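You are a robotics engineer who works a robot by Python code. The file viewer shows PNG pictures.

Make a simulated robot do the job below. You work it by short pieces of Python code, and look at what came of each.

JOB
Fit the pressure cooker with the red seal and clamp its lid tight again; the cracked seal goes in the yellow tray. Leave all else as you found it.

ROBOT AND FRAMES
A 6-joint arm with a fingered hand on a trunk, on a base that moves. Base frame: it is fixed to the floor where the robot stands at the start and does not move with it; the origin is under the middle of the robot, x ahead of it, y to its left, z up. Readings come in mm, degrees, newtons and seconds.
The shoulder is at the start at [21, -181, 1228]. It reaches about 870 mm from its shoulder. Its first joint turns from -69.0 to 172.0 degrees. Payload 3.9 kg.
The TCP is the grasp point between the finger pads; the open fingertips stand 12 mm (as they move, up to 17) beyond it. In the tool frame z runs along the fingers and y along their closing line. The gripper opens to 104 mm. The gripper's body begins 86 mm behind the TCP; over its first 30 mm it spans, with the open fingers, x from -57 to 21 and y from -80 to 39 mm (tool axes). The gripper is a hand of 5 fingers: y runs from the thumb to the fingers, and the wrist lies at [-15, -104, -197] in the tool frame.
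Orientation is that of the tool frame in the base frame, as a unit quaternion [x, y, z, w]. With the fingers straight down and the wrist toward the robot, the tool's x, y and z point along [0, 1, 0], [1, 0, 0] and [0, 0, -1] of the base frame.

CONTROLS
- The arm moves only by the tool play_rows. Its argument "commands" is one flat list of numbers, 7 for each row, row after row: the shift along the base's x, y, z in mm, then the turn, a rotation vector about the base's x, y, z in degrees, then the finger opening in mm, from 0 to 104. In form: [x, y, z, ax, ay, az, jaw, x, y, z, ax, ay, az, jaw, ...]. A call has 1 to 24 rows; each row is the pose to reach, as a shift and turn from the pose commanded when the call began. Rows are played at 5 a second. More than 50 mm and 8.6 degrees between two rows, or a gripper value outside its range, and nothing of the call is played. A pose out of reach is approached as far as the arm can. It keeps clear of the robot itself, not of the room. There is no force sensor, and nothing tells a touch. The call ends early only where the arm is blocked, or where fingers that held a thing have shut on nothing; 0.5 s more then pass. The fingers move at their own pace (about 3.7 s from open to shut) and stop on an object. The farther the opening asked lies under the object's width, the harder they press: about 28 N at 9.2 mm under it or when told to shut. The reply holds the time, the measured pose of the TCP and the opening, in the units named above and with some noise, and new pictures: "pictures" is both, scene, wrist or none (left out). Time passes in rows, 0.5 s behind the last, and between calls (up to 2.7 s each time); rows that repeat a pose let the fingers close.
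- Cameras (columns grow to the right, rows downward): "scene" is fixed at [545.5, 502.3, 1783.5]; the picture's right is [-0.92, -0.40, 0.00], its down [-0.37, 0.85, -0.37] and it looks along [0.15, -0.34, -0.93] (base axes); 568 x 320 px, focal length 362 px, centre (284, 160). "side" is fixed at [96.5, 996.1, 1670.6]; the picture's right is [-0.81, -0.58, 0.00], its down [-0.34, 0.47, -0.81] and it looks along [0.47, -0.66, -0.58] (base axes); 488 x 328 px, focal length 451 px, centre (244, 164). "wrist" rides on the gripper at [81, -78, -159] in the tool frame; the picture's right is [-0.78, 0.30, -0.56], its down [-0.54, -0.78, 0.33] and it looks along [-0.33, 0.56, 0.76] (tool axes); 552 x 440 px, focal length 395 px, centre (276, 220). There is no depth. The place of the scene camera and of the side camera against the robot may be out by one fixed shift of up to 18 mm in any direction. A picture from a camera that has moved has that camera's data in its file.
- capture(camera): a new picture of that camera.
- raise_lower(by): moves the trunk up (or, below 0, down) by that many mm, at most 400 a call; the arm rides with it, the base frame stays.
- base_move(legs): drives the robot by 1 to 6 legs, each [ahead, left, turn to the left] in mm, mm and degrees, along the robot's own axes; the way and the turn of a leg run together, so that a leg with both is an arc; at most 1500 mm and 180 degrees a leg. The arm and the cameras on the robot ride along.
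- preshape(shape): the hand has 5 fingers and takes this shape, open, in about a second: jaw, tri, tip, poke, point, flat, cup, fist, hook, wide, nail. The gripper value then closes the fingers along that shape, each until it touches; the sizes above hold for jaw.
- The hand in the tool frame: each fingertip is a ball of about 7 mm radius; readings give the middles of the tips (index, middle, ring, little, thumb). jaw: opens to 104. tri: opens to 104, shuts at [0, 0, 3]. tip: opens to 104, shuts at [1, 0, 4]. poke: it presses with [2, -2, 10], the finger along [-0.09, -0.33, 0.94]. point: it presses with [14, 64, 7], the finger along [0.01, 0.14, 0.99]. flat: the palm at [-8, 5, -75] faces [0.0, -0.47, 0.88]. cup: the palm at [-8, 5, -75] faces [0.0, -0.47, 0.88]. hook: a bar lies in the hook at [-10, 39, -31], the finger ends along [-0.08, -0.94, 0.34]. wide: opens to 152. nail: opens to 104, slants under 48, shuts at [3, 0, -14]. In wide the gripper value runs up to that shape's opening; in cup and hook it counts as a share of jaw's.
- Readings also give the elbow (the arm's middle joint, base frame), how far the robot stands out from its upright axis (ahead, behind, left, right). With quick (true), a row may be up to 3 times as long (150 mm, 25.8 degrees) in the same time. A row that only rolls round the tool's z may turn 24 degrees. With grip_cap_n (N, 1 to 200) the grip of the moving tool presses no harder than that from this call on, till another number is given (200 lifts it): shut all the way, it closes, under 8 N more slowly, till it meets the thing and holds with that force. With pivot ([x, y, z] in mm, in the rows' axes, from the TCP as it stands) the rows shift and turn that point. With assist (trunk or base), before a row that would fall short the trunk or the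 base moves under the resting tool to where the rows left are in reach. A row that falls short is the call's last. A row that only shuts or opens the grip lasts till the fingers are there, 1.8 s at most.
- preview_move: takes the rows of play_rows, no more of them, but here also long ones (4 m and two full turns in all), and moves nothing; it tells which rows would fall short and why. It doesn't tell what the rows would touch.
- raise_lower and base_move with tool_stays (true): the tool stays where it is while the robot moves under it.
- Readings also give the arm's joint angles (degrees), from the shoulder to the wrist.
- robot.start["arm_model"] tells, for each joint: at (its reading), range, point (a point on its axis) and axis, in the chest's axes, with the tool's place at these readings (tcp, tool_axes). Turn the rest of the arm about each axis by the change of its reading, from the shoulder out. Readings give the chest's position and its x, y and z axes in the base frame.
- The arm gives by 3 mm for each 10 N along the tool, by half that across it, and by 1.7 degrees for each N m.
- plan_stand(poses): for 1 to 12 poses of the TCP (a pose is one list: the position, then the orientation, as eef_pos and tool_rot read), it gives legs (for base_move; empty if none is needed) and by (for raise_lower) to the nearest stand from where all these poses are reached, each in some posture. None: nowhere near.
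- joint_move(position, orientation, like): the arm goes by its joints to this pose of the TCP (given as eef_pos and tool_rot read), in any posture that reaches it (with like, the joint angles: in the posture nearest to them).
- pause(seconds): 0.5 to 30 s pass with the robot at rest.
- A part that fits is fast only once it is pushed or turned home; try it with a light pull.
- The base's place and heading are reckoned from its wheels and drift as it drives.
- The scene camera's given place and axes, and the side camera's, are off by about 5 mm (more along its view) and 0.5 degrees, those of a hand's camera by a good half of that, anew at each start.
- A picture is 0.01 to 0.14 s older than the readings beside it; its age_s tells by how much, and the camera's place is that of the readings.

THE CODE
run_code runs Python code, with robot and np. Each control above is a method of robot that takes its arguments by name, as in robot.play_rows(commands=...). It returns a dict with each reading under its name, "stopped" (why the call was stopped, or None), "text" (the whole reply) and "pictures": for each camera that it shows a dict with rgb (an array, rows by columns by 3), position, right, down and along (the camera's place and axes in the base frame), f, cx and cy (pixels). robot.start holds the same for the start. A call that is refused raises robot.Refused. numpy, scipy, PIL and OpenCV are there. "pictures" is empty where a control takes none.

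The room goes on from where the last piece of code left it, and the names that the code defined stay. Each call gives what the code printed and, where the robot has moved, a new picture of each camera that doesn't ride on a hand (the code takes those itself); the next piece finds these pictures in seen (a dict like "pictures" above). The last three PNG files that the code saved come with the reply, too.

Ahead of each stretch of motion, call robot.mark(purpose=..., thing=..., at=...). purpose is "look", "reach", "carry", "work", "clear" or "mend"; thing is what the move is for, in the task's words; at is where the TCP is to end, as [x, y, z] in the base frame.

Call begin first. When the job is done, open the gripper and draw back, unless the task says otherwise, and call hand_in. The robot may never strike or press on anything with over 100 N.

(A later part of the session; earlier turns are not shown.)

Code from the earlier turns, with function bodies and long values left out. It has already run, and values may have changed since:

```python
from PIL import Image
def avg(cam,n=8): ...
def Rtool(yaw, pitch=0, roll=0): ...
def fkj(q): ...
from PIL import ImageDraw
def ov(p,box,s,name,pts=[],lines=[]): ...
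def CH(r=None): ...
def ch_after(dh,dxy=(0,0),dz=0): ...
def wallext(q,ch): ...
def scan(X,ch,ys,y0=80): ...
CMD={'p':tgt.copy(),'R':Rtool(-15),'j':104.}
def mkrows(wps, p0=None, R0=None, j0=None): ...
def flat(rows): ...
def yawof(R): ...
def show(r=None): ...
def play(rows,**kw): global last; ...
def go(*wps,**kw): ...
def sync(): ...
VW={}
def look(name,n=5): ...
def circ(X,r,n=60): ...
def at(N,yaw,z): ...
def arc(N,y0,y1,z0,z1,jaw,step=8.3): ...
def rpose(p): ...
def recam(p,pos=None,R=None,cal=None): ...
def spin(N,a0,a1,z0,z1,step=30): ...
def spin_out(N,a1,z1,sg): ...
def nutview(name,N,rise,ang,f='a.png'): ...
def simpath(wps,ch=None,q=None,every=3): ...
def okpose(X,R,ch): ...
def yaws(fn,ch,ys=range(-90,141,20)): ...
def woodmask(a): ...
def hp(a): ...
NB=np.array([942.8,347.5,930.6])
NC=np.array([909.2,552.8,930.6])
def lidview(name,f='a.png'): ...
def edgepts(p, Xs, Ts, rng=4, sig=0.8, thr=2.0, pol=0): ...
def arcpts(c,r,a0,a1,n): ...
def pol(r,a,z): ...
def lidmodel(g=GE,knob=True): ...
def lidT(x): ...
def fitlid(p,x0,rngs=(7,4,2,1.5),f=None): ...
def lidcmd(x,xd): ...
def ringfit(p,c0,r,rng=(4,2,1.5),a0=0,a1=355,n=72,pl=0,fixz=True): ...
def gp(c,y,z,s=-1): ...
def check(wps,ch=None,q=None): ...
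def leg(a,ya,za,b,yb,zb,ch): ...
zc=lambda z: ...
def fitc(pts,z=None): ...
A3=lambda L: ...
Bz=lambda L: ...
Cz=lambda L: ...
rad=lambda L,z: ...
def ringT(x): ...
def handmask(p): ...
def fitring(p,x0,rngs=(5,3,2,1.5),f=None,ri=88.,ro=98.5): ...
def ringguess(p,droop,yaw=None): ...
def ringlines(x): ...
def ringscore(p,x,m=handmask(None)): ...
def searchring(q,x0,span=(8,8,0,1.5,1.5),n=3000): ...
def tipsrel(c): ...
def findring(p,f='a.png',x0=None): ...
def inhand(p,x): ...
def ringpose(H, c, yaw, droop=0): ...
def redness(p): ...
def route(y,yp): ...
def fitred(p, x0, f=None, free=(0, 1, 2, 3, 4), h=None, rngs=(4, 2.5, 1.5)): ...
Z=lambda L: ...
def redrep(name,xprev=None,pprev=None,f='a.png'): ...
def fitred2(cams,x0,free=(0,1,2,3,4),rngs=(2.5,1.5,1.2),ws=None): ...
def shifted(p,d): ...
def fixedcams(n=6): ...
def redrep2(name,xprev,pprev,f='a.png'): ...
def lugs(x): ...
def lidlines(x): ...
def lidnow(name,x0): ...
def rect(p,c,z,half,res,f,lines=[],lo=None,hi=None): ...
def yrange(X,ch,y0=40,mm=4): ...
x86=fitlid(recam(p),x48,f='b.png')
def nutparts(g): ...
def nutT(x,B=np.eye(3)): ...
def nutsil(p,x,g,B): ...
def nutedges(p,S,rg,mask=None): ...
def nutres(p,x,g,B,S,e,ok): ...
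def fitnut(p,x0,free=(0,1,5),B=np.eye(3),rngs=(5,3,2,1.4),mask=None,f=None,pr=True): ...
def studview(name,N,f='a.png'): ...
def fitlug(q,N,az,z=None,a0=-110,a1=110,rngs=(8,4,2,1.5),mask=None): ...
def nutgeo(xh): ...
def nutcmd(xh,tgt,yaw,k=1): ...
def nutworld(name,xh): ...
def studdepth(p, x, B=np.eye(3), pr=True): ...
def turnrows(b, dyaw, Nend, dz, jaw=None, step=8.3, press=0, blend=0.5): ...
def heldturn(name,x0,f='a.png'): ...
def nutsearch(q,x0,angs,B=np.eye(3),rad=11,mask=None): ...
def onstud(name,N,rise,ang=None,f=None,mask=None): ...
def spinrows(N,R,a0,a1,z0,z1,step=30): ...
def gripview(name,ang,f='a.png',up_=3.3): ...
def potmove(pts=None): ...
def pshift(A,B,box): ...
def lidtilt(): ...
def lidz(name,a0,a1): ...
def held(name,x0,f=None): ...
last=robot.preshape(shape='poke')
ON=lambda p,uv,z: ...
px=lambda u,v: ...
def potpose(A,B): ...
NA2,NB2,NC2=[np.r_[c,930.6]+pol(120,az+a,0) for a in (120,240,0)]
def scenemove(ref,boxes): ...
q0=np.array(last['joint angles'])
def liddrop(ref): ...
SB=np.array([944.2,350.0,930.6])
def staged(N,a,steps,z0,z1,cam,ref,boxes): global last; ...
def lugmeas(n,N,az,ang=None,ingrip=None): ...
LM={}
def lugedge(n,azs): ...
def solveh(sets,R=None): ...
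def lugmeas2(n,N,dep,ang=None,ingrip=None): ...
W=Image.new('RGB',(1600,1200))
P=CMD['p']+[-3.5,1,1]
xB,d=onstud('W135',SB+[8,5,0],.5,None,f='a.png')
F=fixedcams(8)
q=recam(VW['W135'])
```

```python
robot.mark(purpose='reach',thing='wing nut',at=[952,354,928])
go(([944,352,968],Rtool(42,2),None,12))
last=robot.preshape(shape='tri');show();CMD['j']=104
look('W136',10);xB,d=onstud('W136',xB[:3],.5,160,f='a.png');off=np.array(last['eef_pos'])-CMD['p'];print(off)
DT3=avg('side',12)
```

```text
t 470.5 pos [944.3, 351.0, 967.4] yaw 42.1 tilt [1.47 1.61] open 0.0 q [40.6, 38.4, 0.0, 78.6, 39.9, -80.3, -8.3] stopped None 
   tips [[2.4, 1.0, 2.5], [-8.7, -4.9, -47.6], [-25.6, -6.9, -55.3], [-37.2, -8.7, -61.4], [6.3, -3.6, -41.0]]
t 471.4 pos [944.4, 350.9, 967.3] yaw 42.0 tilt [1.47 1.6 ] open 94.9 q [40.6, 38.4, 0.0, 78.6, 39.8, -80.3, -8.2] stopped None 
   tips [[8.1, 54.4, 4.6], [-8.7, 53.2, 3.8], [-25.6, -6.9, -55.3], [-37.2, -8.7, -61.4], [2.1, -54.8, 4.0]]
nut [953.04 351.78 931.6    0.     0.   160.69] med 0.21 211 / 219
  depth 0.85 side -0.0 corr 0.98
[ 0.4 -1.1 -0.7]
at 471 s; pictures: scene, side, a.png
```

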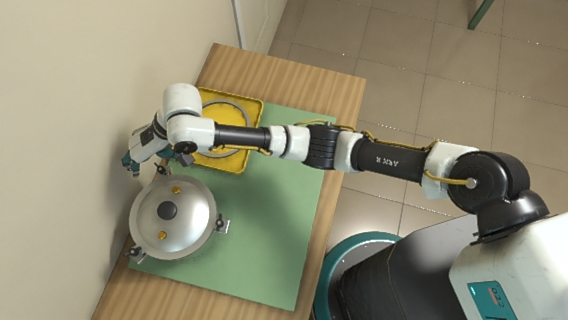

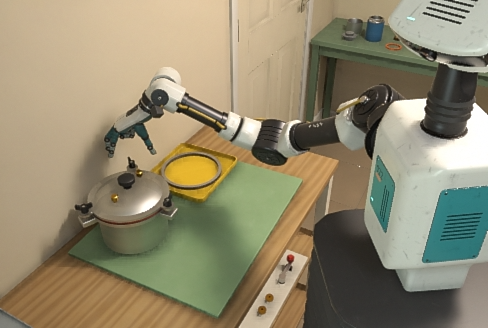

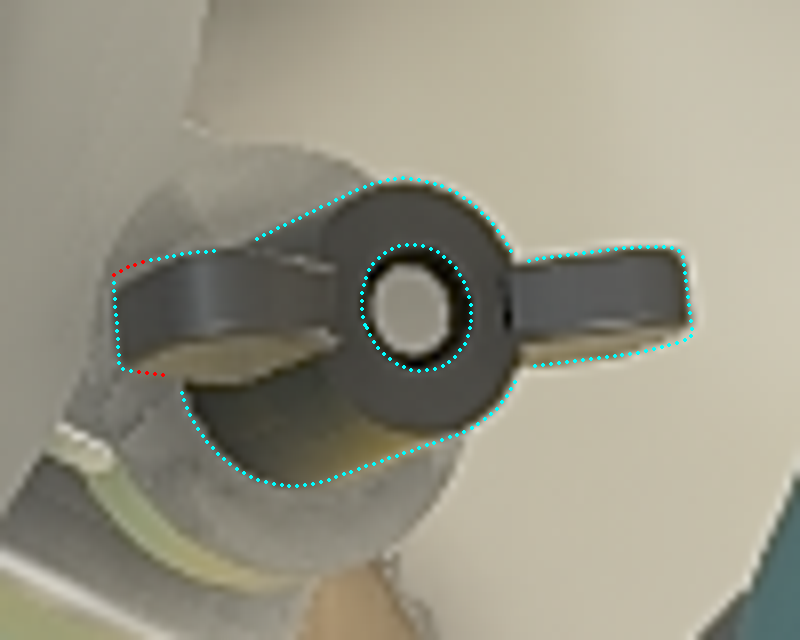

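```python
NO=np.array([-2.0,-2.2,0.]);N=np.array([952.7,353.2])
go((at(N,48,949),48,28,10),(at(N,48,928.5),None,None,7),(None,None,0),(None,None,0),grip_cap_n=20)
xg=gripview('W137',113,'b.png');_=liddrop(DT3)
robot.mark(purpose='work',thing='wing nut',at=at(N,0,928.3).tolist())
play(arc(N,48,24,928.5,928.4,0,step=6),grip_cap_n=20)
xg=gripview('W138',122,'a.png');_=liddrop(DT3)
```

```text
t 475.0 pos [951.3, 355.1, 927.0] yaw 48.1 tilt [0.04 0.11] open 8.9 q [43.6, 35.8, 0.0, 68.3, 41.1, -77.7, -19.7] stopped None 
   tips [[9.1, 6.4, 3.7], [-8.6, 10.7, 3.9], [-25.0, -7.4, -61.6], [-36.4, -7.1, -67.1], [0.5, -14.7, 3.1]]
nut [ -0.5   -3.52   3.3    0.     0.   112.24] med 0.23 182 / 260
  depth 0.95 side -0.0 corr 0.97
WING 160.3 nut at [953.58 352.37 930.3 ] read-cmd [-1.39 -1.07 -1.5 ]
('knob', [-0.02, 0.02]) ('valve', [0.02, -0.02]) ('valveB', [0.02, 0.03]) ('nutC', [0.02, 0.01]) ('seal', [-0.01, -0.0]) ('foot', [-0.02, 0.0])
t 476.3 pos [951.9, 356.4, 927.3] yaw 23.9 tilt [-0.41 -0.  ] open 8.3 q [40.3, 31.4, 0.0, 73.8, 21.9, -77.3, 7.2] stopped None 
   tips [[8.3, 6.2, 2.8], [-9.6, 9.3, 3.2], [-26.0, -4.7, -64.5], [-36.8, -5.3, -70.7], [0.5, -14.7, 3.1]]
nut [ -0.54  -4.01   3.3    0.     0.   113.26] med 0.28 167 / 257
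  depth 0.85 side -0.0 corr 0.96
WING 137.2 nut at [953.06 352.51 930.59] read-cmd [-2.    0.48 -1.1 ]
('knob', [-0.02, 0.03]) ('valve', [-0.0, 0.01]) ('valveB', [-0.33, 0.28]) ('nutC', [-0.03, -0.02]) ('seal', [-0.02, -0.0]) ('foot', [-0.07, 0.01])
at 476 s; pictures: scene, side, b.png, a.png
```

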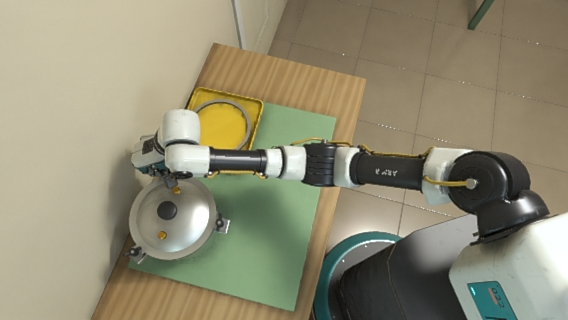

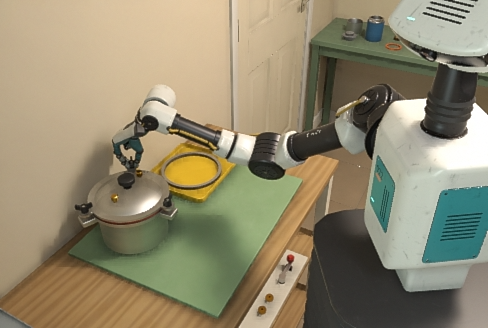

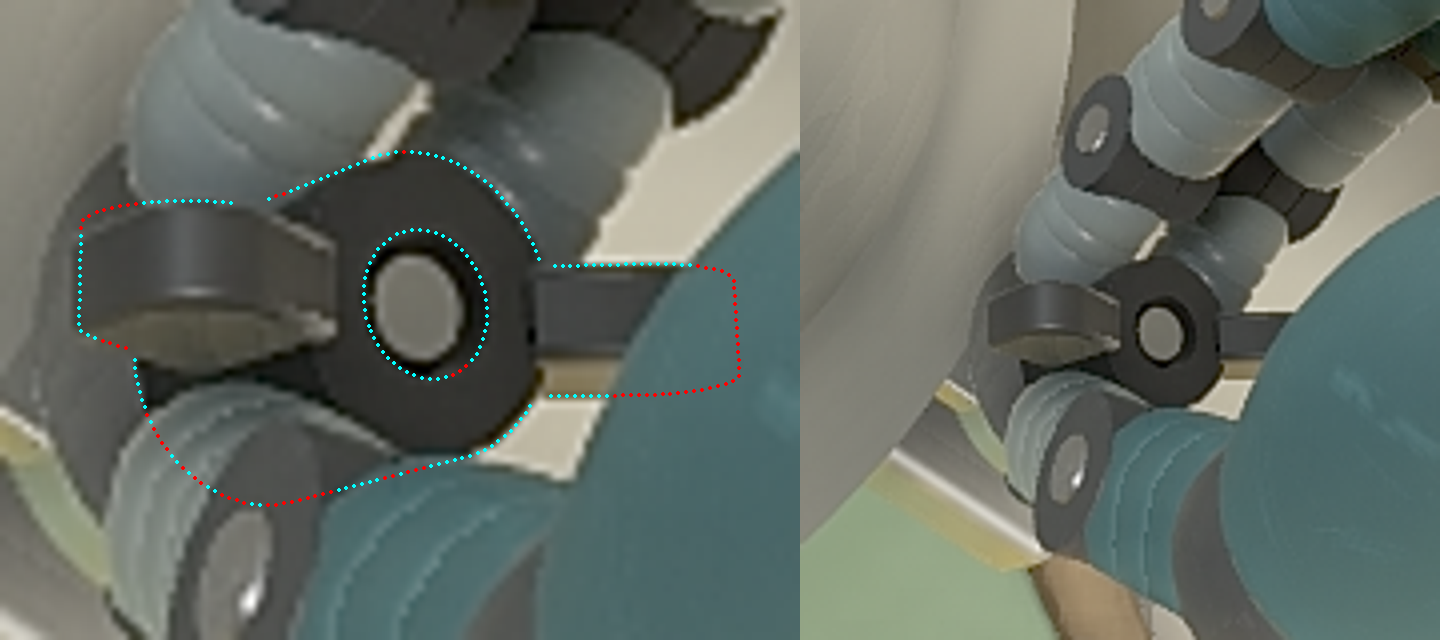

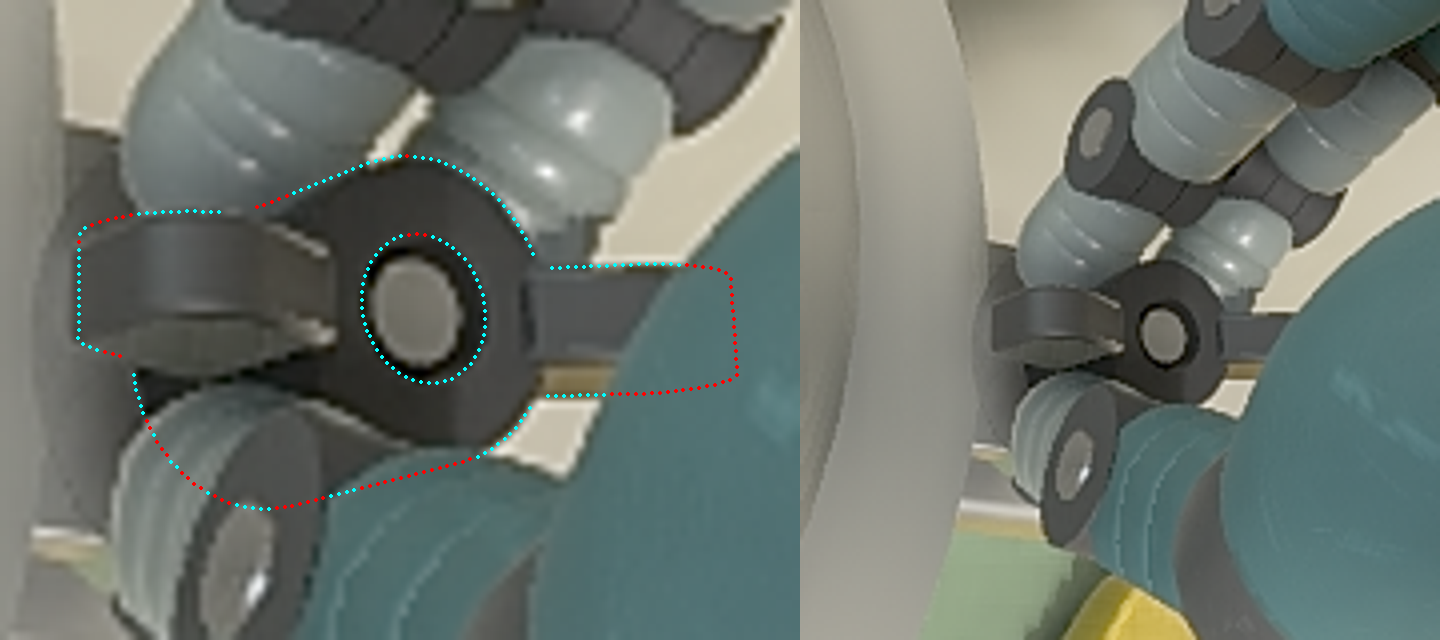

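```python
def stroke(N,ys,z,cap,name,ref=None,lagmax=34):
    y0=yawof(CMD['R']);z0=CMD['p'][2]
    for i,y in enumerate(ys):
        rows=arc(N,y0,y,z0,z,0,step=7);t=robot.preview_move(commands=flat(rows))['text']
        if not t.startswith('every'):print(t);return
        play(rows,grip_cap_n=cap);y0=y;z0=z
        x=gripview(name+'abcdefg'[i],116);D=liddrop(ref) if ref is not None else None
        if x[5]-90>lagmax:print('LAG');break
    return x
xg=stroke(np.array([953.2,352.7]),[-16,-58],928.0,20,'W139',DT3)
print(wallext(np.array(last['joint angles']),CH()))
```

```text
t 477.9 pos [954.4, 355.0, 926.2] yaw -16.2 tilt [-0.21  0.27] open 8.1 q [45.2, 21.8, 0.0, 65.9, -9.4, -83.8, 44.4] stopped None 
   tips [[9.2, 5.9, 3.1], [-9.6, 9.3, 3.2], [-26.0, -4.7, -64.5], [-36.8, -5.3, -70.7], [0.5, -14.7, 3.1]]
nut [ -0.77  -3.6    3.3    0.     0.   111.06] med 0.22 161 / 261
  depth 0.80 side 0.1 corr 0.98
WING 94.9 nut at [952.67 351.74 929.49] read-cmd [-1.47  0.98 -1.8 ]
('knob', [-0.03, 0.02]) ('valve', [-0.02, 0.0]) ('valveB', [-0.06, 0.02]) ('nutC', [-0.02, -0.03]) ('seal', [0.09, 0.04]) ('foot', [0.05, -0.0])
t 479.7 pos [955.8, 353.1, 926.3] yaw -57.8 tilt [0.11 0.03] open 8.5 q [61.7, 15.5, 0.0, 34.7, -29.2, -91.4, 83.8] stopped None 
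   tips [[9.2, 5.9, 3.1], [-9.6, 9.3, 3.2], [-26.0, -4.7, -64.5], [-36.8, -5.3, -70.7], [-1.2, -15.4, 2.0]]
nut [ -0.74  -4.33   3.3    0.     0.   113.44] med 0.2 162 / 256
  depth 0.60 side 0.1 corr 0.94
WING 55.6 nut at [951.73 351.42 929.59] read-cmd [-0.26  1.21 -1.7 ]
('knob', [-0.02, 0.0]) ('valve', [0.0, 0.08]) ('valveB', [-0.05, -0.03]) ('nutC', [0.07, -0.06]) ('seal', [0.22, 0.09]) ('foot', [0.29, 0.25])
[910, 828, 943, 895]
at 480 s; pictures: scene, side, a.png
```

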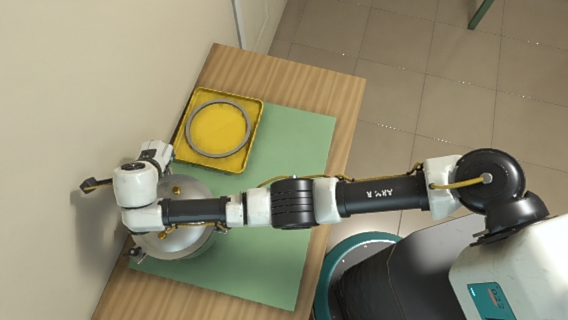

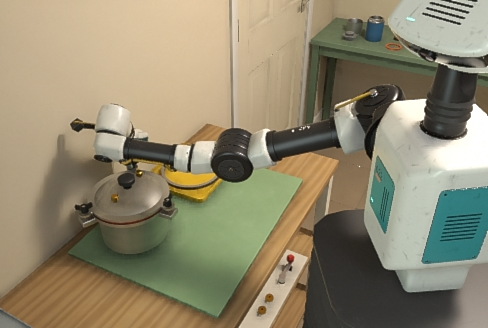

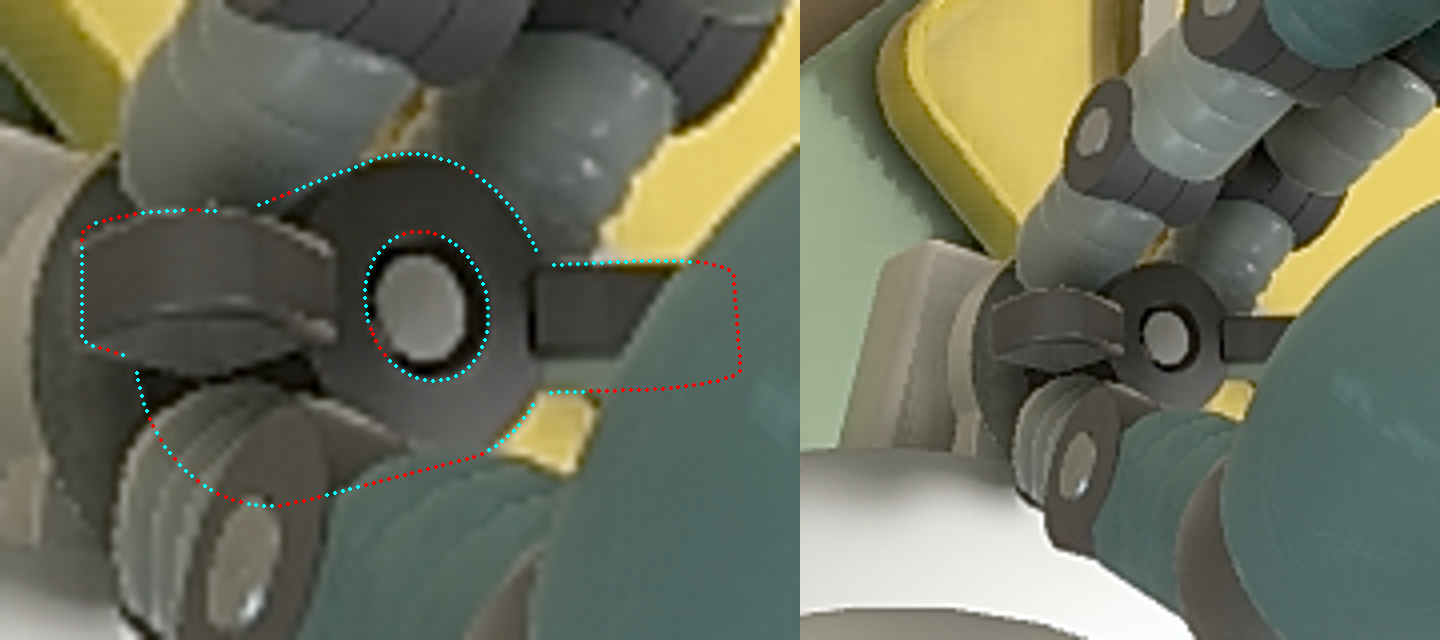

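```python
F=fixedcams(10);S=F[0]
NB3=np.array([952.5,352.2,930.6])
ov(S,(105,120,265,290),6.5,'b.png',lines=lidlines([870.7,439,913.1,0,0,73.2]))
NA3,NC3=[np.r_[870.7,439.6,930.6]+pol(120,73.2+a,0) for a in (120,0)];print(NA3,NC3)
for dh,dxy in ((0,(0,0)),(12,(0,0)),(18,(0,0)),(24,(0,0)),(30,(0,0)),(18,(-4,30)),(24,(-4,30))):
  for dz in (0,100):
    ch=ch_after(dh,dxy,dz)
    print(dh,dxy,dz,'A',yrange(NA3-[0,0,3],ch,100),yrange(NA3-[0,0,3],ch,-30),'B',yrange(NB3-[0,0,3],ch),'C',yrange(NC3-[0,0,3],ch))
```

```text
[753.87 412.2  930.6 ] [905.38 554.48 930.6 ]
0 (0, 0) 0 A [(-132, 1, 18), (160, 12, 8)] [(-134, 1, 17), (158, 12, 8)] B [(40, 114, 25), (40, 114, 25)] C [(-16, -7, 9), (40, 3, 8)]
0 (0, 0) 100 A [(76, 23, 37), (132, 14, 8)] [(-126, -1, 8), (34, 22, 55)] B [(40, 123, 20), (40, 123, 20)] C [(40, 148, 15), (40, 148, 15)]
12 (0, 0) 0 A [(100, 59, 42), (100, 59, 42)] [(-122, 18, 29), (18, 66, 70)] B [(40, 48, 14), (40, 48, 14)] C [(-40, 4, 9), (60, 22, 8)]
12 (0, 0) 100 A [(100, 40, 32), (100, 40, 32)] [(-118, 13, 22), (14, 42, 64)] B None C [(40, 17, 8), (40, 17, 8)]
18 (0, 0) 0 A None [(-110, 27, 36), (-6, 74, 71)] B None C [(-48, 11, 10), (48, 32, 19)]
18 (0, 0) 100 A [(100, 58, 37), (100, 58, 37)] [(-114, 22, 26), (6, 56, 66)] B None C [(40, 26, 12), (40, 26, 12)]
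24 (0, 0) 0 A None None B None C [(40, 43, 25), (40, 43, 25)]
24 (0, 0) 100 A None [(-102, 32, 33), (-6, 71, 66)] B [(40, 61, 11), (40, 61, 11)] C [(40, 35, 15), (40, 35, 15)]
30 (0, 0) 0 A None None B None C [(40, 62, 26), (40, 62, 26)]
30 (0, 0) 100 A None None B None C [(40, 46, 18), (40, 46, 18)]
18 (-4, 30) 0 A None [(-110, 33, 38), (-22, 75, 69)] B None C [(-56, 13, 9), (40, 36, 23)]
18 (-4, 30) 100 A None [(-110, 27, 30), (-2, 63, 66)] B None C [(40, 29, 14), (40, 29, 14)]
24 (-4, 30) 0 A None None B None C [(40, 50, 26), (40, 50, 26)]
24 (-4, 30) 100 A None [(-98, 37, 37), (-22, 72, 64)] B None C [(40, 39, 17), (40, 39, 17)]
at 480 s; pictures: b.png
```

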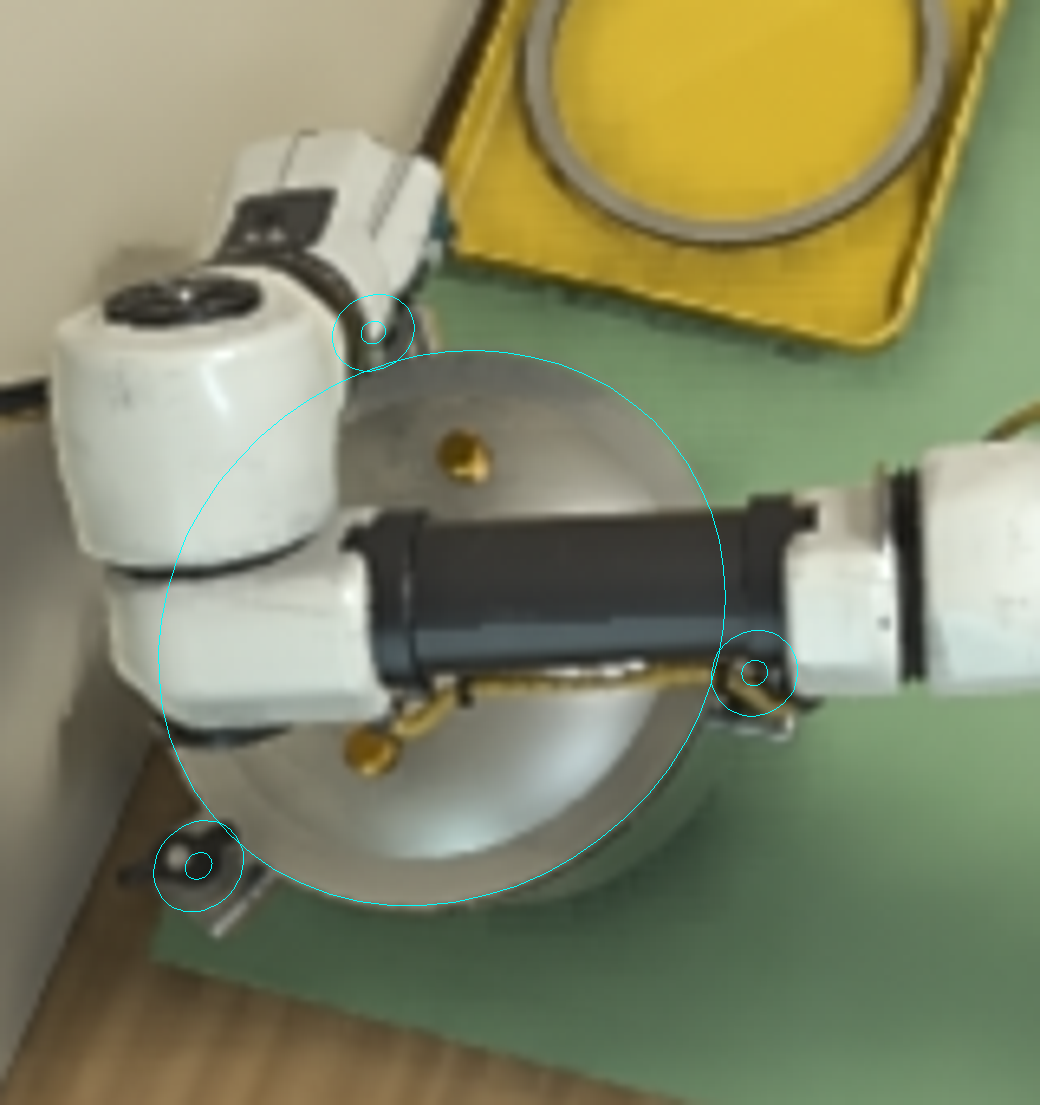

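```python
am=robot.start['arm_model'];print(type(am), am.keys() if isinstance(am,dict) else len(am))
js=am['joints'] if isinstance(am,dict) and 'joints' in am else None
q0=np.array([j['at'] for j in js],float);print(q0)
cp,cR=CH();print(cp+cR@fkj(np.array(last['joint angles']))[0],last['eef_pos'])
for dh,dxy in ((0,(0,0)),(12,(0,0)),(18,(0,0)),(24,(0,0)),(30,(0,0)),(18,(-4,30)),(24,(-4,30))):
  for dz in (0,100):
    ch=ch_after(dh,dxy,dz)
    print(dh,dxy,dz,'A',yrange(NA3-[0,0,3],ch,120),yrange(NA3-[0,0,3],ch,-20),'B',yrange(NB3-[0,0,3],ch),'C',yrange(NC3-[0,0,3],ch))
```

```text
<class 'dict'> dict_keys(['at', 'range', 'point', 'axis', 'slides', 'tcp', 'tool_axes'])
Traceback (most recent call last):
  File "code189", line 3, in <module>
    q0=np.array([j['at'] for j in js],float);print(q0)
                                  ^^
TypeError: 'NoneType' object is not iterable
at 480 s; pictures: none, as the robot has not moved
```

```python
q0=np.array(am['at'],float);print(q0)
cp,cR=CH();print(cp+cR@fkj(np.array(last['joint angles']))[0],last['eef_pos'])
for dh,dxy in ((0,(0,0)),(12,(0,0)),(18,(0,0)),(24,(0,0)),(30,(0,0)),(18,(-4,30)),(24,(-4,30))):
  for dz in (0,100):
    ch=ch_after(dh,dxy,dz)
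    print(dh,dxy,dz,'A',yrange(NA3-[0,0,3],ch,120),yrange(NA3-[0,0,3],ch,-20),'B',yrange(NB3-[0,0,3],ch),'C',yrange(NC3-[0,0,3],ch))
```

```text
[  42.61   23.31    0.    114.56 -154.04  115.49 -169.55]
[954.29 354.15 926.95] [955.8, 353.1, 926.3]
0 (0, 0) 0 A [(-36, -1, 98), (120, 35, 93)] [(-36, -1, 98), (120, 35, 93)] B [(-68, 14, 20), (80, 35, 34)] C [(-36, -1, 14), (84, 14, 25)]
0 (0, 0) 100 A [(-64, -2, 76), (132, 27, 77)] [(-64, -2, 76), (132, 27, 77)] B [(-56, 14, 14), (68, 32, 30)] C [(-20, 0, 13), (68, 12, 26)]
12 (0, 0) 0 A [(108, 85, 106), (148, 53, 90)] [(-36, 140, 125), (20, 83, 129)] B [(-88, 28, 12), (96, 49, 24)] C [(-56, 10, 16), (100, 30, 33)]
12 (0, 0) 100 A [(-44, 13, 97), (152, 43, 80)] [(-44, 13, 97), (152, 43, 80)] B [(-72, 26, 21), (80, 48, 36)] C [(-44, 10, 9), (88, 28, 29)]
18 (0, 0) 0 A None [(-48, 129, 125), (-8, 81, 131)] B None C [(-64, 16, 20), (108, 38, 33)]
18 (0, 0) 100 A [(104, 99, 98), (164, 51, 80)] [(-36, 25, 106), (24, 68, 120)] B [(-80, 33, 21), (88, 54, 22)] C [(-52, 16, 16), (96, 36, 29)]
24 (0, 0) 0 A None None B None C [(-76, 23, 8), (116, 45, 29)]
24 (0, 0) 100 A None [(-32, 40, 114), (-4, 71, 122)] B None C [(-60, 22, 19), (104, 42, 21)]
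30 (0, 0) 0 A None None B None C [(-52, 140, 74), (40, 84, 93)]
30 (0, 0) 100 A None None B None C [(-68, 29, 20), (108, 51, 31)]
18 (-4, 30) 0 A None None B None C [(-72, 19, 20), (112, 40, 29)]
18 (-4, 30) 100 A [(116, 95, 92), (168, 54, 81)] [(-36, 32, 110), (4, 62, 121)] B [(-84, 35, 17), (84, 58, 29)] C [(-60, 18, 16), (100, 38, 20)]
24 (-4, 30) 0 A None None B None C [(-80, 26, 23), (120, 46, 21)]
24 (-4, 30) 100 A None None B None C [(-68, 24, 18), (104, 46, 33)]
at 480 s; pictures: none, as the robot has not moved
```

```python
for dh in (10,12,13):
    ch=ch_after(dh);print('dh',dh)
    scan(NB3+[-2,2,-2],ch,[-60,-30,0,30,60,80,90,94,96,98],y0=80)
    print(' up');scan(NB3+[0,0,22],ch,[-60,0,30,60,90,96],y0=80)
ch=ch_after(12);print('C');scan(NC3+[0,2,-2],ch,[-60,-56,-52,0,60,96,100,104],y0=80)
```

```text
dh 10
   -60 [  49.71   28.55    0.     51.88  -18.46 -101.56   85.12] 0 13 [952, 965, 1058, 916]
   -30 [ 36.03  34.92   0.    72.71  -4.34 -93.94  63.22] 0 21 [906, 911, 1001, 914]
   0 [ 25.1   45.45   0.    83.92  17.83 -81.71  43.8 ] 0 33 [872, 888, 946, 932]
   30 [ 19.51  55.83   0.    84.47  44.29 -68.33  16.75] 0 47 [869, 906, 910, 965]
   60 [ 27.91  57.27   0.    72.54  67.17 -71.49 -24.88] 0 44 [917, 958, 901, 1004]
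   80 [ 43.    52.7    0.    55.52  69.55 -84.72 -54.25] 0 30 [972, 1004, 912, 1029]
   90 [ 54.58  49.29   0.    41.41  64.04 -91.43 -70.35] 0 24 [1005, 1028, 922, 1040]
   94 [ 62.19  47.5    0.    31.4   58.81 -93.12 -78.82] 0 22 [1023, 1037, 927, 1043]
   96 [ 69.61  46.25   0.    21.11  53.29 -92.23 -85.46] 1 19 [1035, 1041, 929, 1044]
   98 [ 62.53  46.95   0.    31.57  58.64 -96.03 -82.34] 10 19 [1022, 1041, 925, 1040]
 up
   -60 [  51.55   29.25    0.     52.96  -18.88 -103.74   83.14] 0 11 [957, 967, 1060, 918]
   0 [ 27.    46.93   0.    85.02  19.26 -84.48  43.13] 0 31 [874, 889, 948, 933]
   30 [ 21.08  57.77   0.    85.46  46.   -70.69  17.04] 0 44 [871, 907, 912, 967]
   60 [ 29.81  58.65   0.    73.32  67.73 -73.97 -23.94] 0 41 [917, 960, 903, 1006]
   90 [ 56.48  50.06   0.    42.71  63.55 -93.93 -68.76] 0 21 [1004, 1030, 924, 1042]
   96 [ 71.5   46.8    0.    22.6   52.36 -94.9  -83.83] 0 20 [1035, 1044, 931, 1047]
dh 12
   -60 [  47.05   31.51    0.     54.74  -15.56 -103.08   85.85] 0 12 [950, 965, 1058, 916]
   -30 [ 32.76  38.66   0.    75.11  -0.65 -94.84  65.63] 0 20 [901, 911, 1001, 914]
   0 [ 20.21  50.6    0.    86.09  22.02 -80.45  48.17] 0 35 [865, 888, 946, 932]
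   30 [ 12.59  62.27   0.    86.35  48.82 -63.65  21.58] 0 51 [862, 906, 910, 965]
   60 [ 21.79  62.61   0.    74.32  72.61 -67.23 -22.85] 0 48 [913, 958, 901, 1004]
   80 [ 38.03  56.84   0.    57.91  74.49 -82.51 -52.68] 0 32 [968, 1004, 912, 1029]
   90 [ 49.63  53.     0.    45.06  68.97 -90.58 -68.28] 0 24 [1001, 1028, 922, 1040]
   94 [ 56.18  51.18   0.    37.2   64.47 -93.24 -75.79] 0 22 [1017, 1037, 927, 1044]
   96 [ 61.1   50.04   0.    30.98  60.72 -94.04 -80.67] 0 21 [1027, 1042, 930, 1045]
   98 [ 68.46  48.74   0.    21.29  54.89 -93.49 -87.13] 1 19 [1039, 1045, 931, 1046]
 up
   -60 [  48.93   32.27    0.     55.77  -15.99 -105.27   83.87] 0 10 [956, 967, 1060, 918]
   0 [ 21.86  52.45   0.    87.26  23.85 -83.02  47.73] 0 32 [867, 889, 948, 933]
   30 [ 13.49  64.94   0.    87.41  51.2  -65.32  22.15] 0 50 [863, 907, 912, 967]
   60 [ 23.4   64.34   0.    75.09  73.55 -69.42 -21.9 ] 0 46 [913, 960, 903, 1006]
   90 [ 51.47  53.91   0.    46.41  68.64 -93.1  -66.62] 0 22 [999, 1030, 924, 1041]
   96 [ 62.42  50.88   0.    33.2   60.49 -96.62 -78.6 ] 0 18 [1025, 1044, 932, 1047]
dh 13
   -60 [  45.64   33.04    0.     56.13  -13.99 -103.82   86.33] 0 11 [949, 965, 1058, 916]
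   -30 [ 30.95  40.65   0.    76.31   1.37 -95.2   67.04] 0 20 [899, 911, 1001, 914]
   0 [ 17.34  53.49   0.    87.19  24.34 -79.47  50.72] 0 36 [861, 888, 946, 932]
   30 [  8.2   66.17   0.    87.29  51.44 -60.39  24.53] 0 55 [858, 906, 910, 965]
   60 [ 18.19  65.61   0.    75.15  75.78 -64.54 -21.9 ] 0 50 [912, 958, 901, 1004]
   80 [ 35.31  59.03   0.    58.97  77.2  -81.13 -52.  ] 0 34 [967, 1004, 912, 1029]
   90 [ 46.91  54.97   0.    46.82  71.69 -89.93 -67.27] 0 25 [999, 1028, 922, 1040]
   94 [ 53.39  53.05   0.    39.42  67.23 -92.95 -74.57] 0 22 [1014, 1037, 927, 1044]
   96 [ 57.7   51.95   0.    34.24  63.93 -94.12 -78.97] 0 21 [1024, 1042, 930, 1046]
   98 [ 65.2   50.41   0.    24.76  57.89 -94.32 -85.49] 0 21 [1037, 1047, 932, 1047]
 up
   -60 [  47.54   33.84    0.     57.15  -14.41 -106.01   84.36] 0 9 [955, 967, 1060, 918]
   0 [ 18.79  55.61   0.    88.41  26.46 -81.87  50.46] 0 33 [863, 889, 948, 933]
   30 [  8.35  69.56   0.    88.4   54.39 -61.31  25.41] 0 54 [859, 907, 912, 967]
   60 [ 19.54  67.6    0.    75.91  77.01 -66.49 -20.95] 0 49 [912, 960, 903, 1006]
   90 [ 48.97  55.88   0.    47.89  71.24 -92.41 -65.74] 0 23 [997, 1030, 924, 1041]
   96 [ 58.97  52.86   0.    36.47  63.84 -96.68 -76.86] 0 18 [1021, 1044, 931, 1047]
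C
   -60 [ 76.49  10.14   0.     8.13 -32.9  -91.57 104.61] 115 6 [892, 944, 1037, 895]
   -56 [ 72.61  10.15   0.    14.49 -33.04 -91.27 100.11] 0 12 [892, 938, 1033, 897]
   -52 [ 67.46  10.33   0.    24.81 -32.51 -93.38  94.19] 0 22 [891, 930, 1025, 895]
   0 [ 45.47  16.76   0.    67.78 -12.67 -84.51  42.24] 0 30 [856, 870, 928, 914]
   60 [ 44.02  30.46   0.    71.    35.42 -79.22 -16.36] 0 36 [884, 940, 883, 986]
   96 [ 62.35  30.84   0.    41.36  48.95 -88.17 -62.85] 0 27 [973, 1024, 912, 1028]
   100 [ 67.38  30.21   0.    32.78  47.62 -88.33 -69.94] 0 27 [988, 1033, 917, 1031]
   104 [ 78.86  29.09   0.    12.56  42.93 -84.34 -81.58] 4 11 [1008, 1038, 919, 1030]
at 480 s; pictures: none, as the robot has not moved
```

```python
IDXT=np.array([8.9,21.,4.])
def ipt(N,yaw,a,z,r=19.):
    # TCP that puts the open index tip at azimuth a (from the hand's forward line) round the nut
    return np.array([N[0]+r*np.cos(np.radians(yaw+a)),N[1]+r*np.sin(np.radians(yaw+a)),z])-Rtool(yaw)@IDXT
N=np.array([952.7,351.5])
go((None,None,28),(ipt(N,-55,5,927,22),-55,None,12),(ipt(N,-52,-35,929),-52,None,8),(ipt(N,-48,-66,929.5),-48,None,6),grip_cap_n=20)
look('W140',8);xB,d=onstud('W140',N,0,35,f='a.png');print(last['eef_pos']-CMD['p']);_=liddrop(DT3)
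```

```text
t 481.9 pos [924.0, 342.7, 932.8] yaw -48.2 tilt [0.03 0.26] open 29.1 q [48.7, 17.1, 0.0, 60.7, -24.5, -98.3, 71.5] stopped None 
   tips [[9.3, 21.9, 4.4], [-9.6, 20.8, 4.3], [-24.7, -6.7, -55.5], [-37.1, -8.1, -61.8], [-0.1, -21.9, 3.4]]
nut [951.36 352.35 931.1    0.     0.    47.28] med 0.21 267 / 288
  depth 0.60 side -0.1 corr 0.97
[-0.31 -1.09 -0.7 ]
('knob', [-0.03, -0.01]) ('valve', [-0.17, -0.01]) ('valveB', [0.21, -0.12]) ('nutC', [0.07, -0.12]) ('seal', [0.04, -0.0]) ('foot', [0.24, 0.2])
at 482 s; pictures: scene, side, a.png
```

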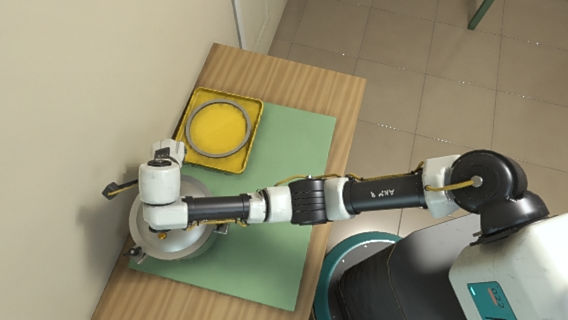

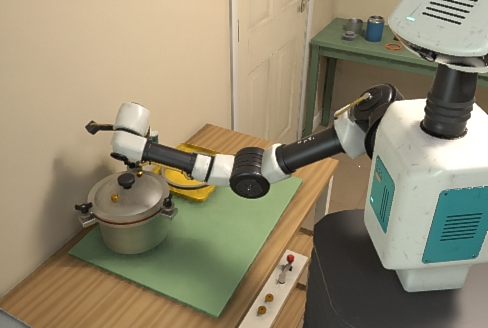

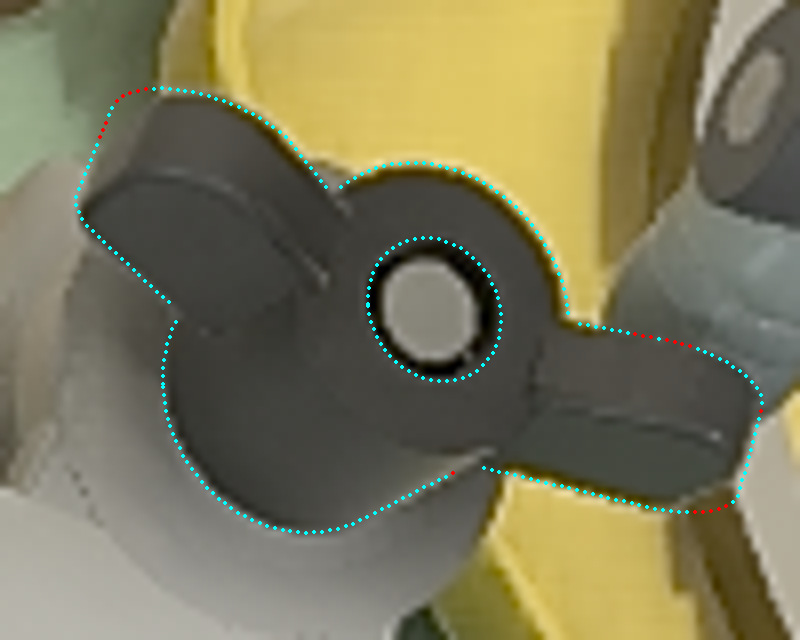

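```python
go((ipt(N,-36,-90,930),-36,None,8),(ipt(N,-26,-114,930),-26,None,8),grip_cap_n=20)
look('W141',8);xB,d=onstud('W141',N,0,20,f='b.png');print(last['eef_pos']-CMD['p']);D_=liddrop(DT3)
if np.linalg.norm(pshift(DT3,D_,(72,200,92,210)))<.6 and np.linalg.norm(pshift(DT3,D_,(116,171,136,188)))<.6:
    go((ipt(N,-10,-152,930),-10,None,8),grip_cap_n=20)
    look('W142',8);xB,d=onstud('W142',N,0,0,f='a.png');print(last['eef_pos']-CMD['p']);D_=liddrop(DT3)
```

```text
t 483.1 pos [915.7, 339.2, 932.3] yaw -26.0 tilt [0.1  0.06] open 29.7 q [39.6, 21.1, 0.0, 76.9, -13.7, -94.2, 53.2] stopped None 
   tips [[8.5, 20.6, 3.6], [-9.6, 20.8, 4.3], [-24.7, -6.7, -55.5], [-37.1, -8.1, -61.8], [-0.1, -21.9, 3.4]]
nut [952.7  353.02 931.1    0.     0.    18.98] med 0.21 252 / 284
  depth 0.50 side -0.0 corr 0.98
[ 0.33 -1.29 -1.7 ]
('knob', [-0.08, -0.05]) ('valve', [-0.11, -0.04]) ('valveB', [-0.09, 0.05]) ('nutC', [-0.03, -0.08]) ('seal', [0.01, -0.02]) ('foot', [0.19, 0.03])
t 484.0 pos [911.3, 339.3, 933.4] yaw -10.1 tilt [-0.01 -0.16] open 28.9 q [35.3, 25.0, 0.0, 83.9, -3.2, -90.6, 41.2] stopped None 
   tips [[8.8, 19.8, 3.6], [-9.6, 20.8, 4.3], [-24.7, -6.7, -55.5], [-37.1, -8.1, -61.8], [-0.1, -21.9, 3.4]]
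nut [952.29 351.36 931.1    0.     0.    -7.91] med 0.23 200 / 240
  depth 0.50 side -0.0 corr 0.97
[-1.1  -1.21 -0.6 ]
('knob', [-0.05, -0.02]) ('valve', [-0.05, 0.1]) ('valveB', [-0.01, 0.03]) ('nutC', [-0.02, -0.03]) ('seal', [0.06, -0.03]) ('foot', [0.07, 0.04])
at 484 s; pictures: scene, side, b.png, a.png
```

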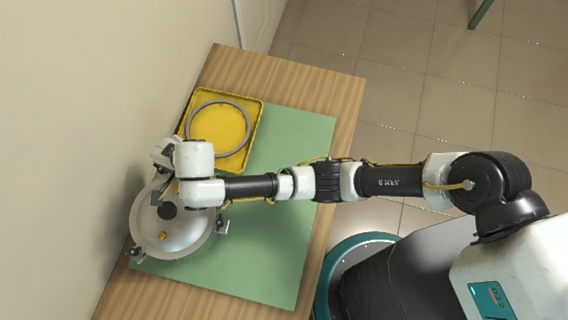

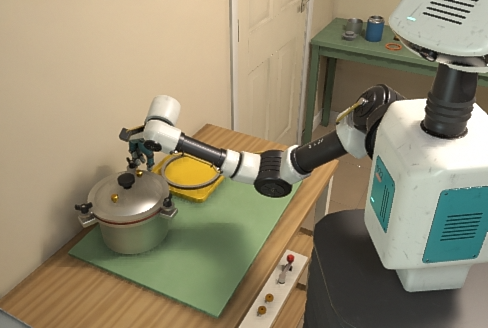

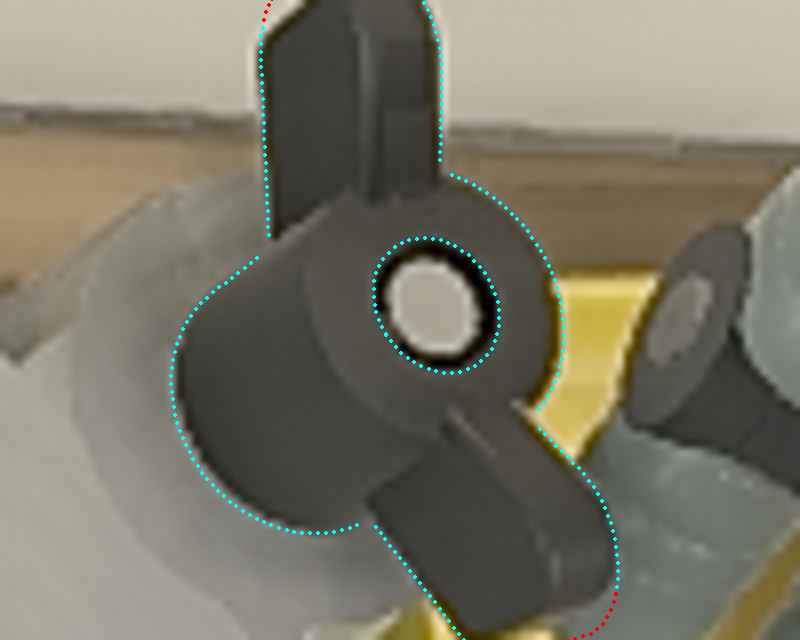

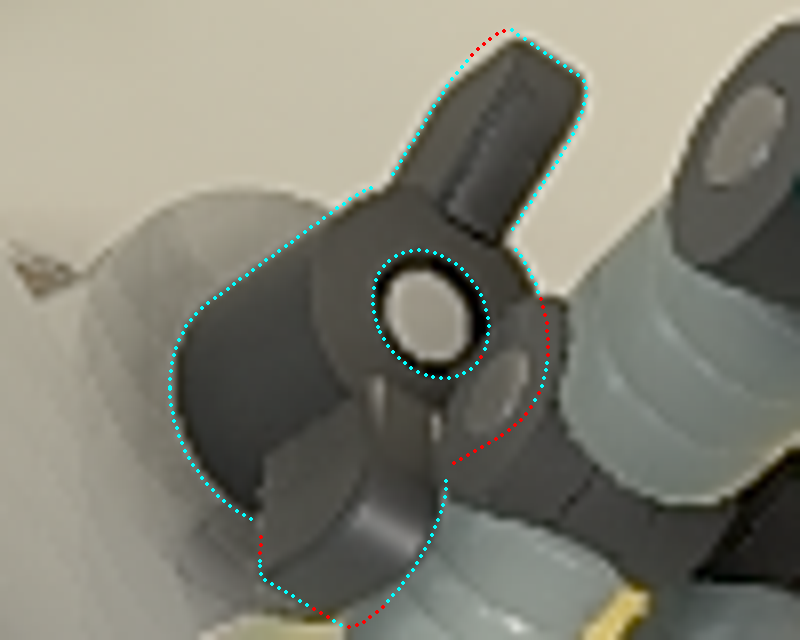

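```python
N=np.array([953.0,352.8])
P=CMD['p'].copy()
rows=mkrows([(P+[-1,-3,8],-6,None,10),(P+[8,0,22],4,None,12),([N[0]-3,N[1],955],51,None,16,12),(at(N,59,941),59,None,16),(at(N,59,928.2),None,None,7),(None,None,0)])
try: play(rows,grip_cap_n=18)
except robot.Refused as ex:
    print(ex);play(mkrows([(P+[-1,-3,8],-6,None,10),(P+[8,0,22],4,None,12),([N[0]-3,N[1],955],51,None,16),(at(N,59,941),59,None,16),(at(N,59,928.2),None,None,7),(None,None,0)]),grip_cap_n=18)
xg=gripview('W143',113,'b.png');_=liddrop(DT3)
xg=stroke(np.array([953.1,352.4]),[10,-30,-58],927.7,18,'W144',DT3)
```

```text
row 4 steps farther than a row can; nothing moved
t 489.5 pos [952.9, 354.4, 927.7] yaw 59.0 tilt [-0.28 -0.16] open 8.7 q [48.0, 36.4, 0.0, 61.8, 47.1, -80.6, -33.6] stopped None 
   tips [[8.3, 6.8, 4.1], [-8.3, 9.9, 4.0], [-24.9, -5.3, -65.0], [-36.3, -5.2, -69.7], [2.1, -14.7, 2.2]]
nut [ -1.94  -1.35   3.3    0.     0.   109.99] med 0.24 186 / 265
  depth 0.40 side -0.0 corr 0.97
WING 169.0 nut at [953.07 352.04 931.  ] read-cmd [ 0.48 -1.32 -0.5 ]
('knob', [-0.05, 0.03]) ('valve', [-0.03, -0.03]) ('valveB', [-0.1, -0.01]) ('nutC', [-0.01, 0.0]) ('seal', [0.06, -0.02]) ('foot', [-0.02, 0.0])
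t 491.6 pos [953.9, 354.1, 928.1] yaw 9.7 tilt [0.15 0.18] open 7.9 q [40.5, 28.2, 0.0, 73.7, 10.2, -78.7, 21.2] stopped None 
   tips [[9.5, 6.5, 2.6], [-8.9, 10.1, 4.3], [-24.6, -4.0, -65.9], [-36.3, -5.2, -69.7], [0.7, -14.9, 2.3]]
nut [ -1.66  -1.73   3.3    0.     0.   110.26] med 0.24 172 / 264
  depth 0.20 side -0.0 corr 0.97
WING 120.0 nut at [952.56 352.11 931.39] read-cmd [-1.02 -0.65  0.4 ]
('knob', [-0.04, 0.03]) ('valve', [-0.01, -0.11]) ('valveB', [-0.22, 0.16]) ('nutC', [-0.08, -0.02]) ('seal', [0.1, -0.01]) ('foot', [-0.1, -0.06])
t 493.1 pos [955.7, 354.5, 927.5] yaw -30.1 tilt [-0.11  0.2 ] open 7.7 q [48.9, 19.2, 0.0, 59.3, -18.0, -87.1, 56.7] stopped None 
   tips [[8.9, 5.9, 3.5], [-8.9, 10.1, 4.3], [-24.6, -4.0, -65.9], [-36.3, -5.2, -69.7], [-1.2, -14.9, 2.2]]
nut [ -1.7   -2.04   3.3    0.     0.   112.38] med 0.3 174 / 262
  depth 0.25 side -0.0 corr 0.97
WING 82.3 nut at [953.21 353.57 930.8 ] read-cmd [-0.31  1.47 -0.2 ]
('knob', [-0.02, 0.01]) ('valve', [0.16, -0.03]) ('valveB', [-0.14, -0.0]) ('nutC', [-0.01, -0.08]) ('seal', [0.13, -0.0]) ('foot', [0.21, 0.16])
t 494.5 pos [955.1, 352.0, 927.7] yaw -58.2 tilt [0.08 0.14] open 7.2 q [61.4, 15.6, 0.0, 35.6, -28.9, -91.9, 83.7] stopped None 
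   tips [[8.9, 5.9, 3.5], [-8.1, 10.4, 4.0], [-24.6, -4.0, -65.9], [-36.3, -5.2, -69.7], [-0.9, -17.0, 2.5]]
nut [ -2.52  -1.78   3.3    0.     0.   114.83] med 0.2 179 / 260
  depth 0.00 side -0.1 corr 0.95
WING 56.7 nut at [952.26 353.2  931.  ] read-cmd [-0.86  0.41  0.  ]
('knob', [0.01, -0.02]) ('valve', [0.06, 0.08]) ('valveB', [-0.05, -0.06]) ('nutC', [0.06, -0.13]) ('seal', [0.19, 0.06]) ('foot', [0.44, 0.18])
at 495 s; pictures: scene, side, b.png, a.png
```

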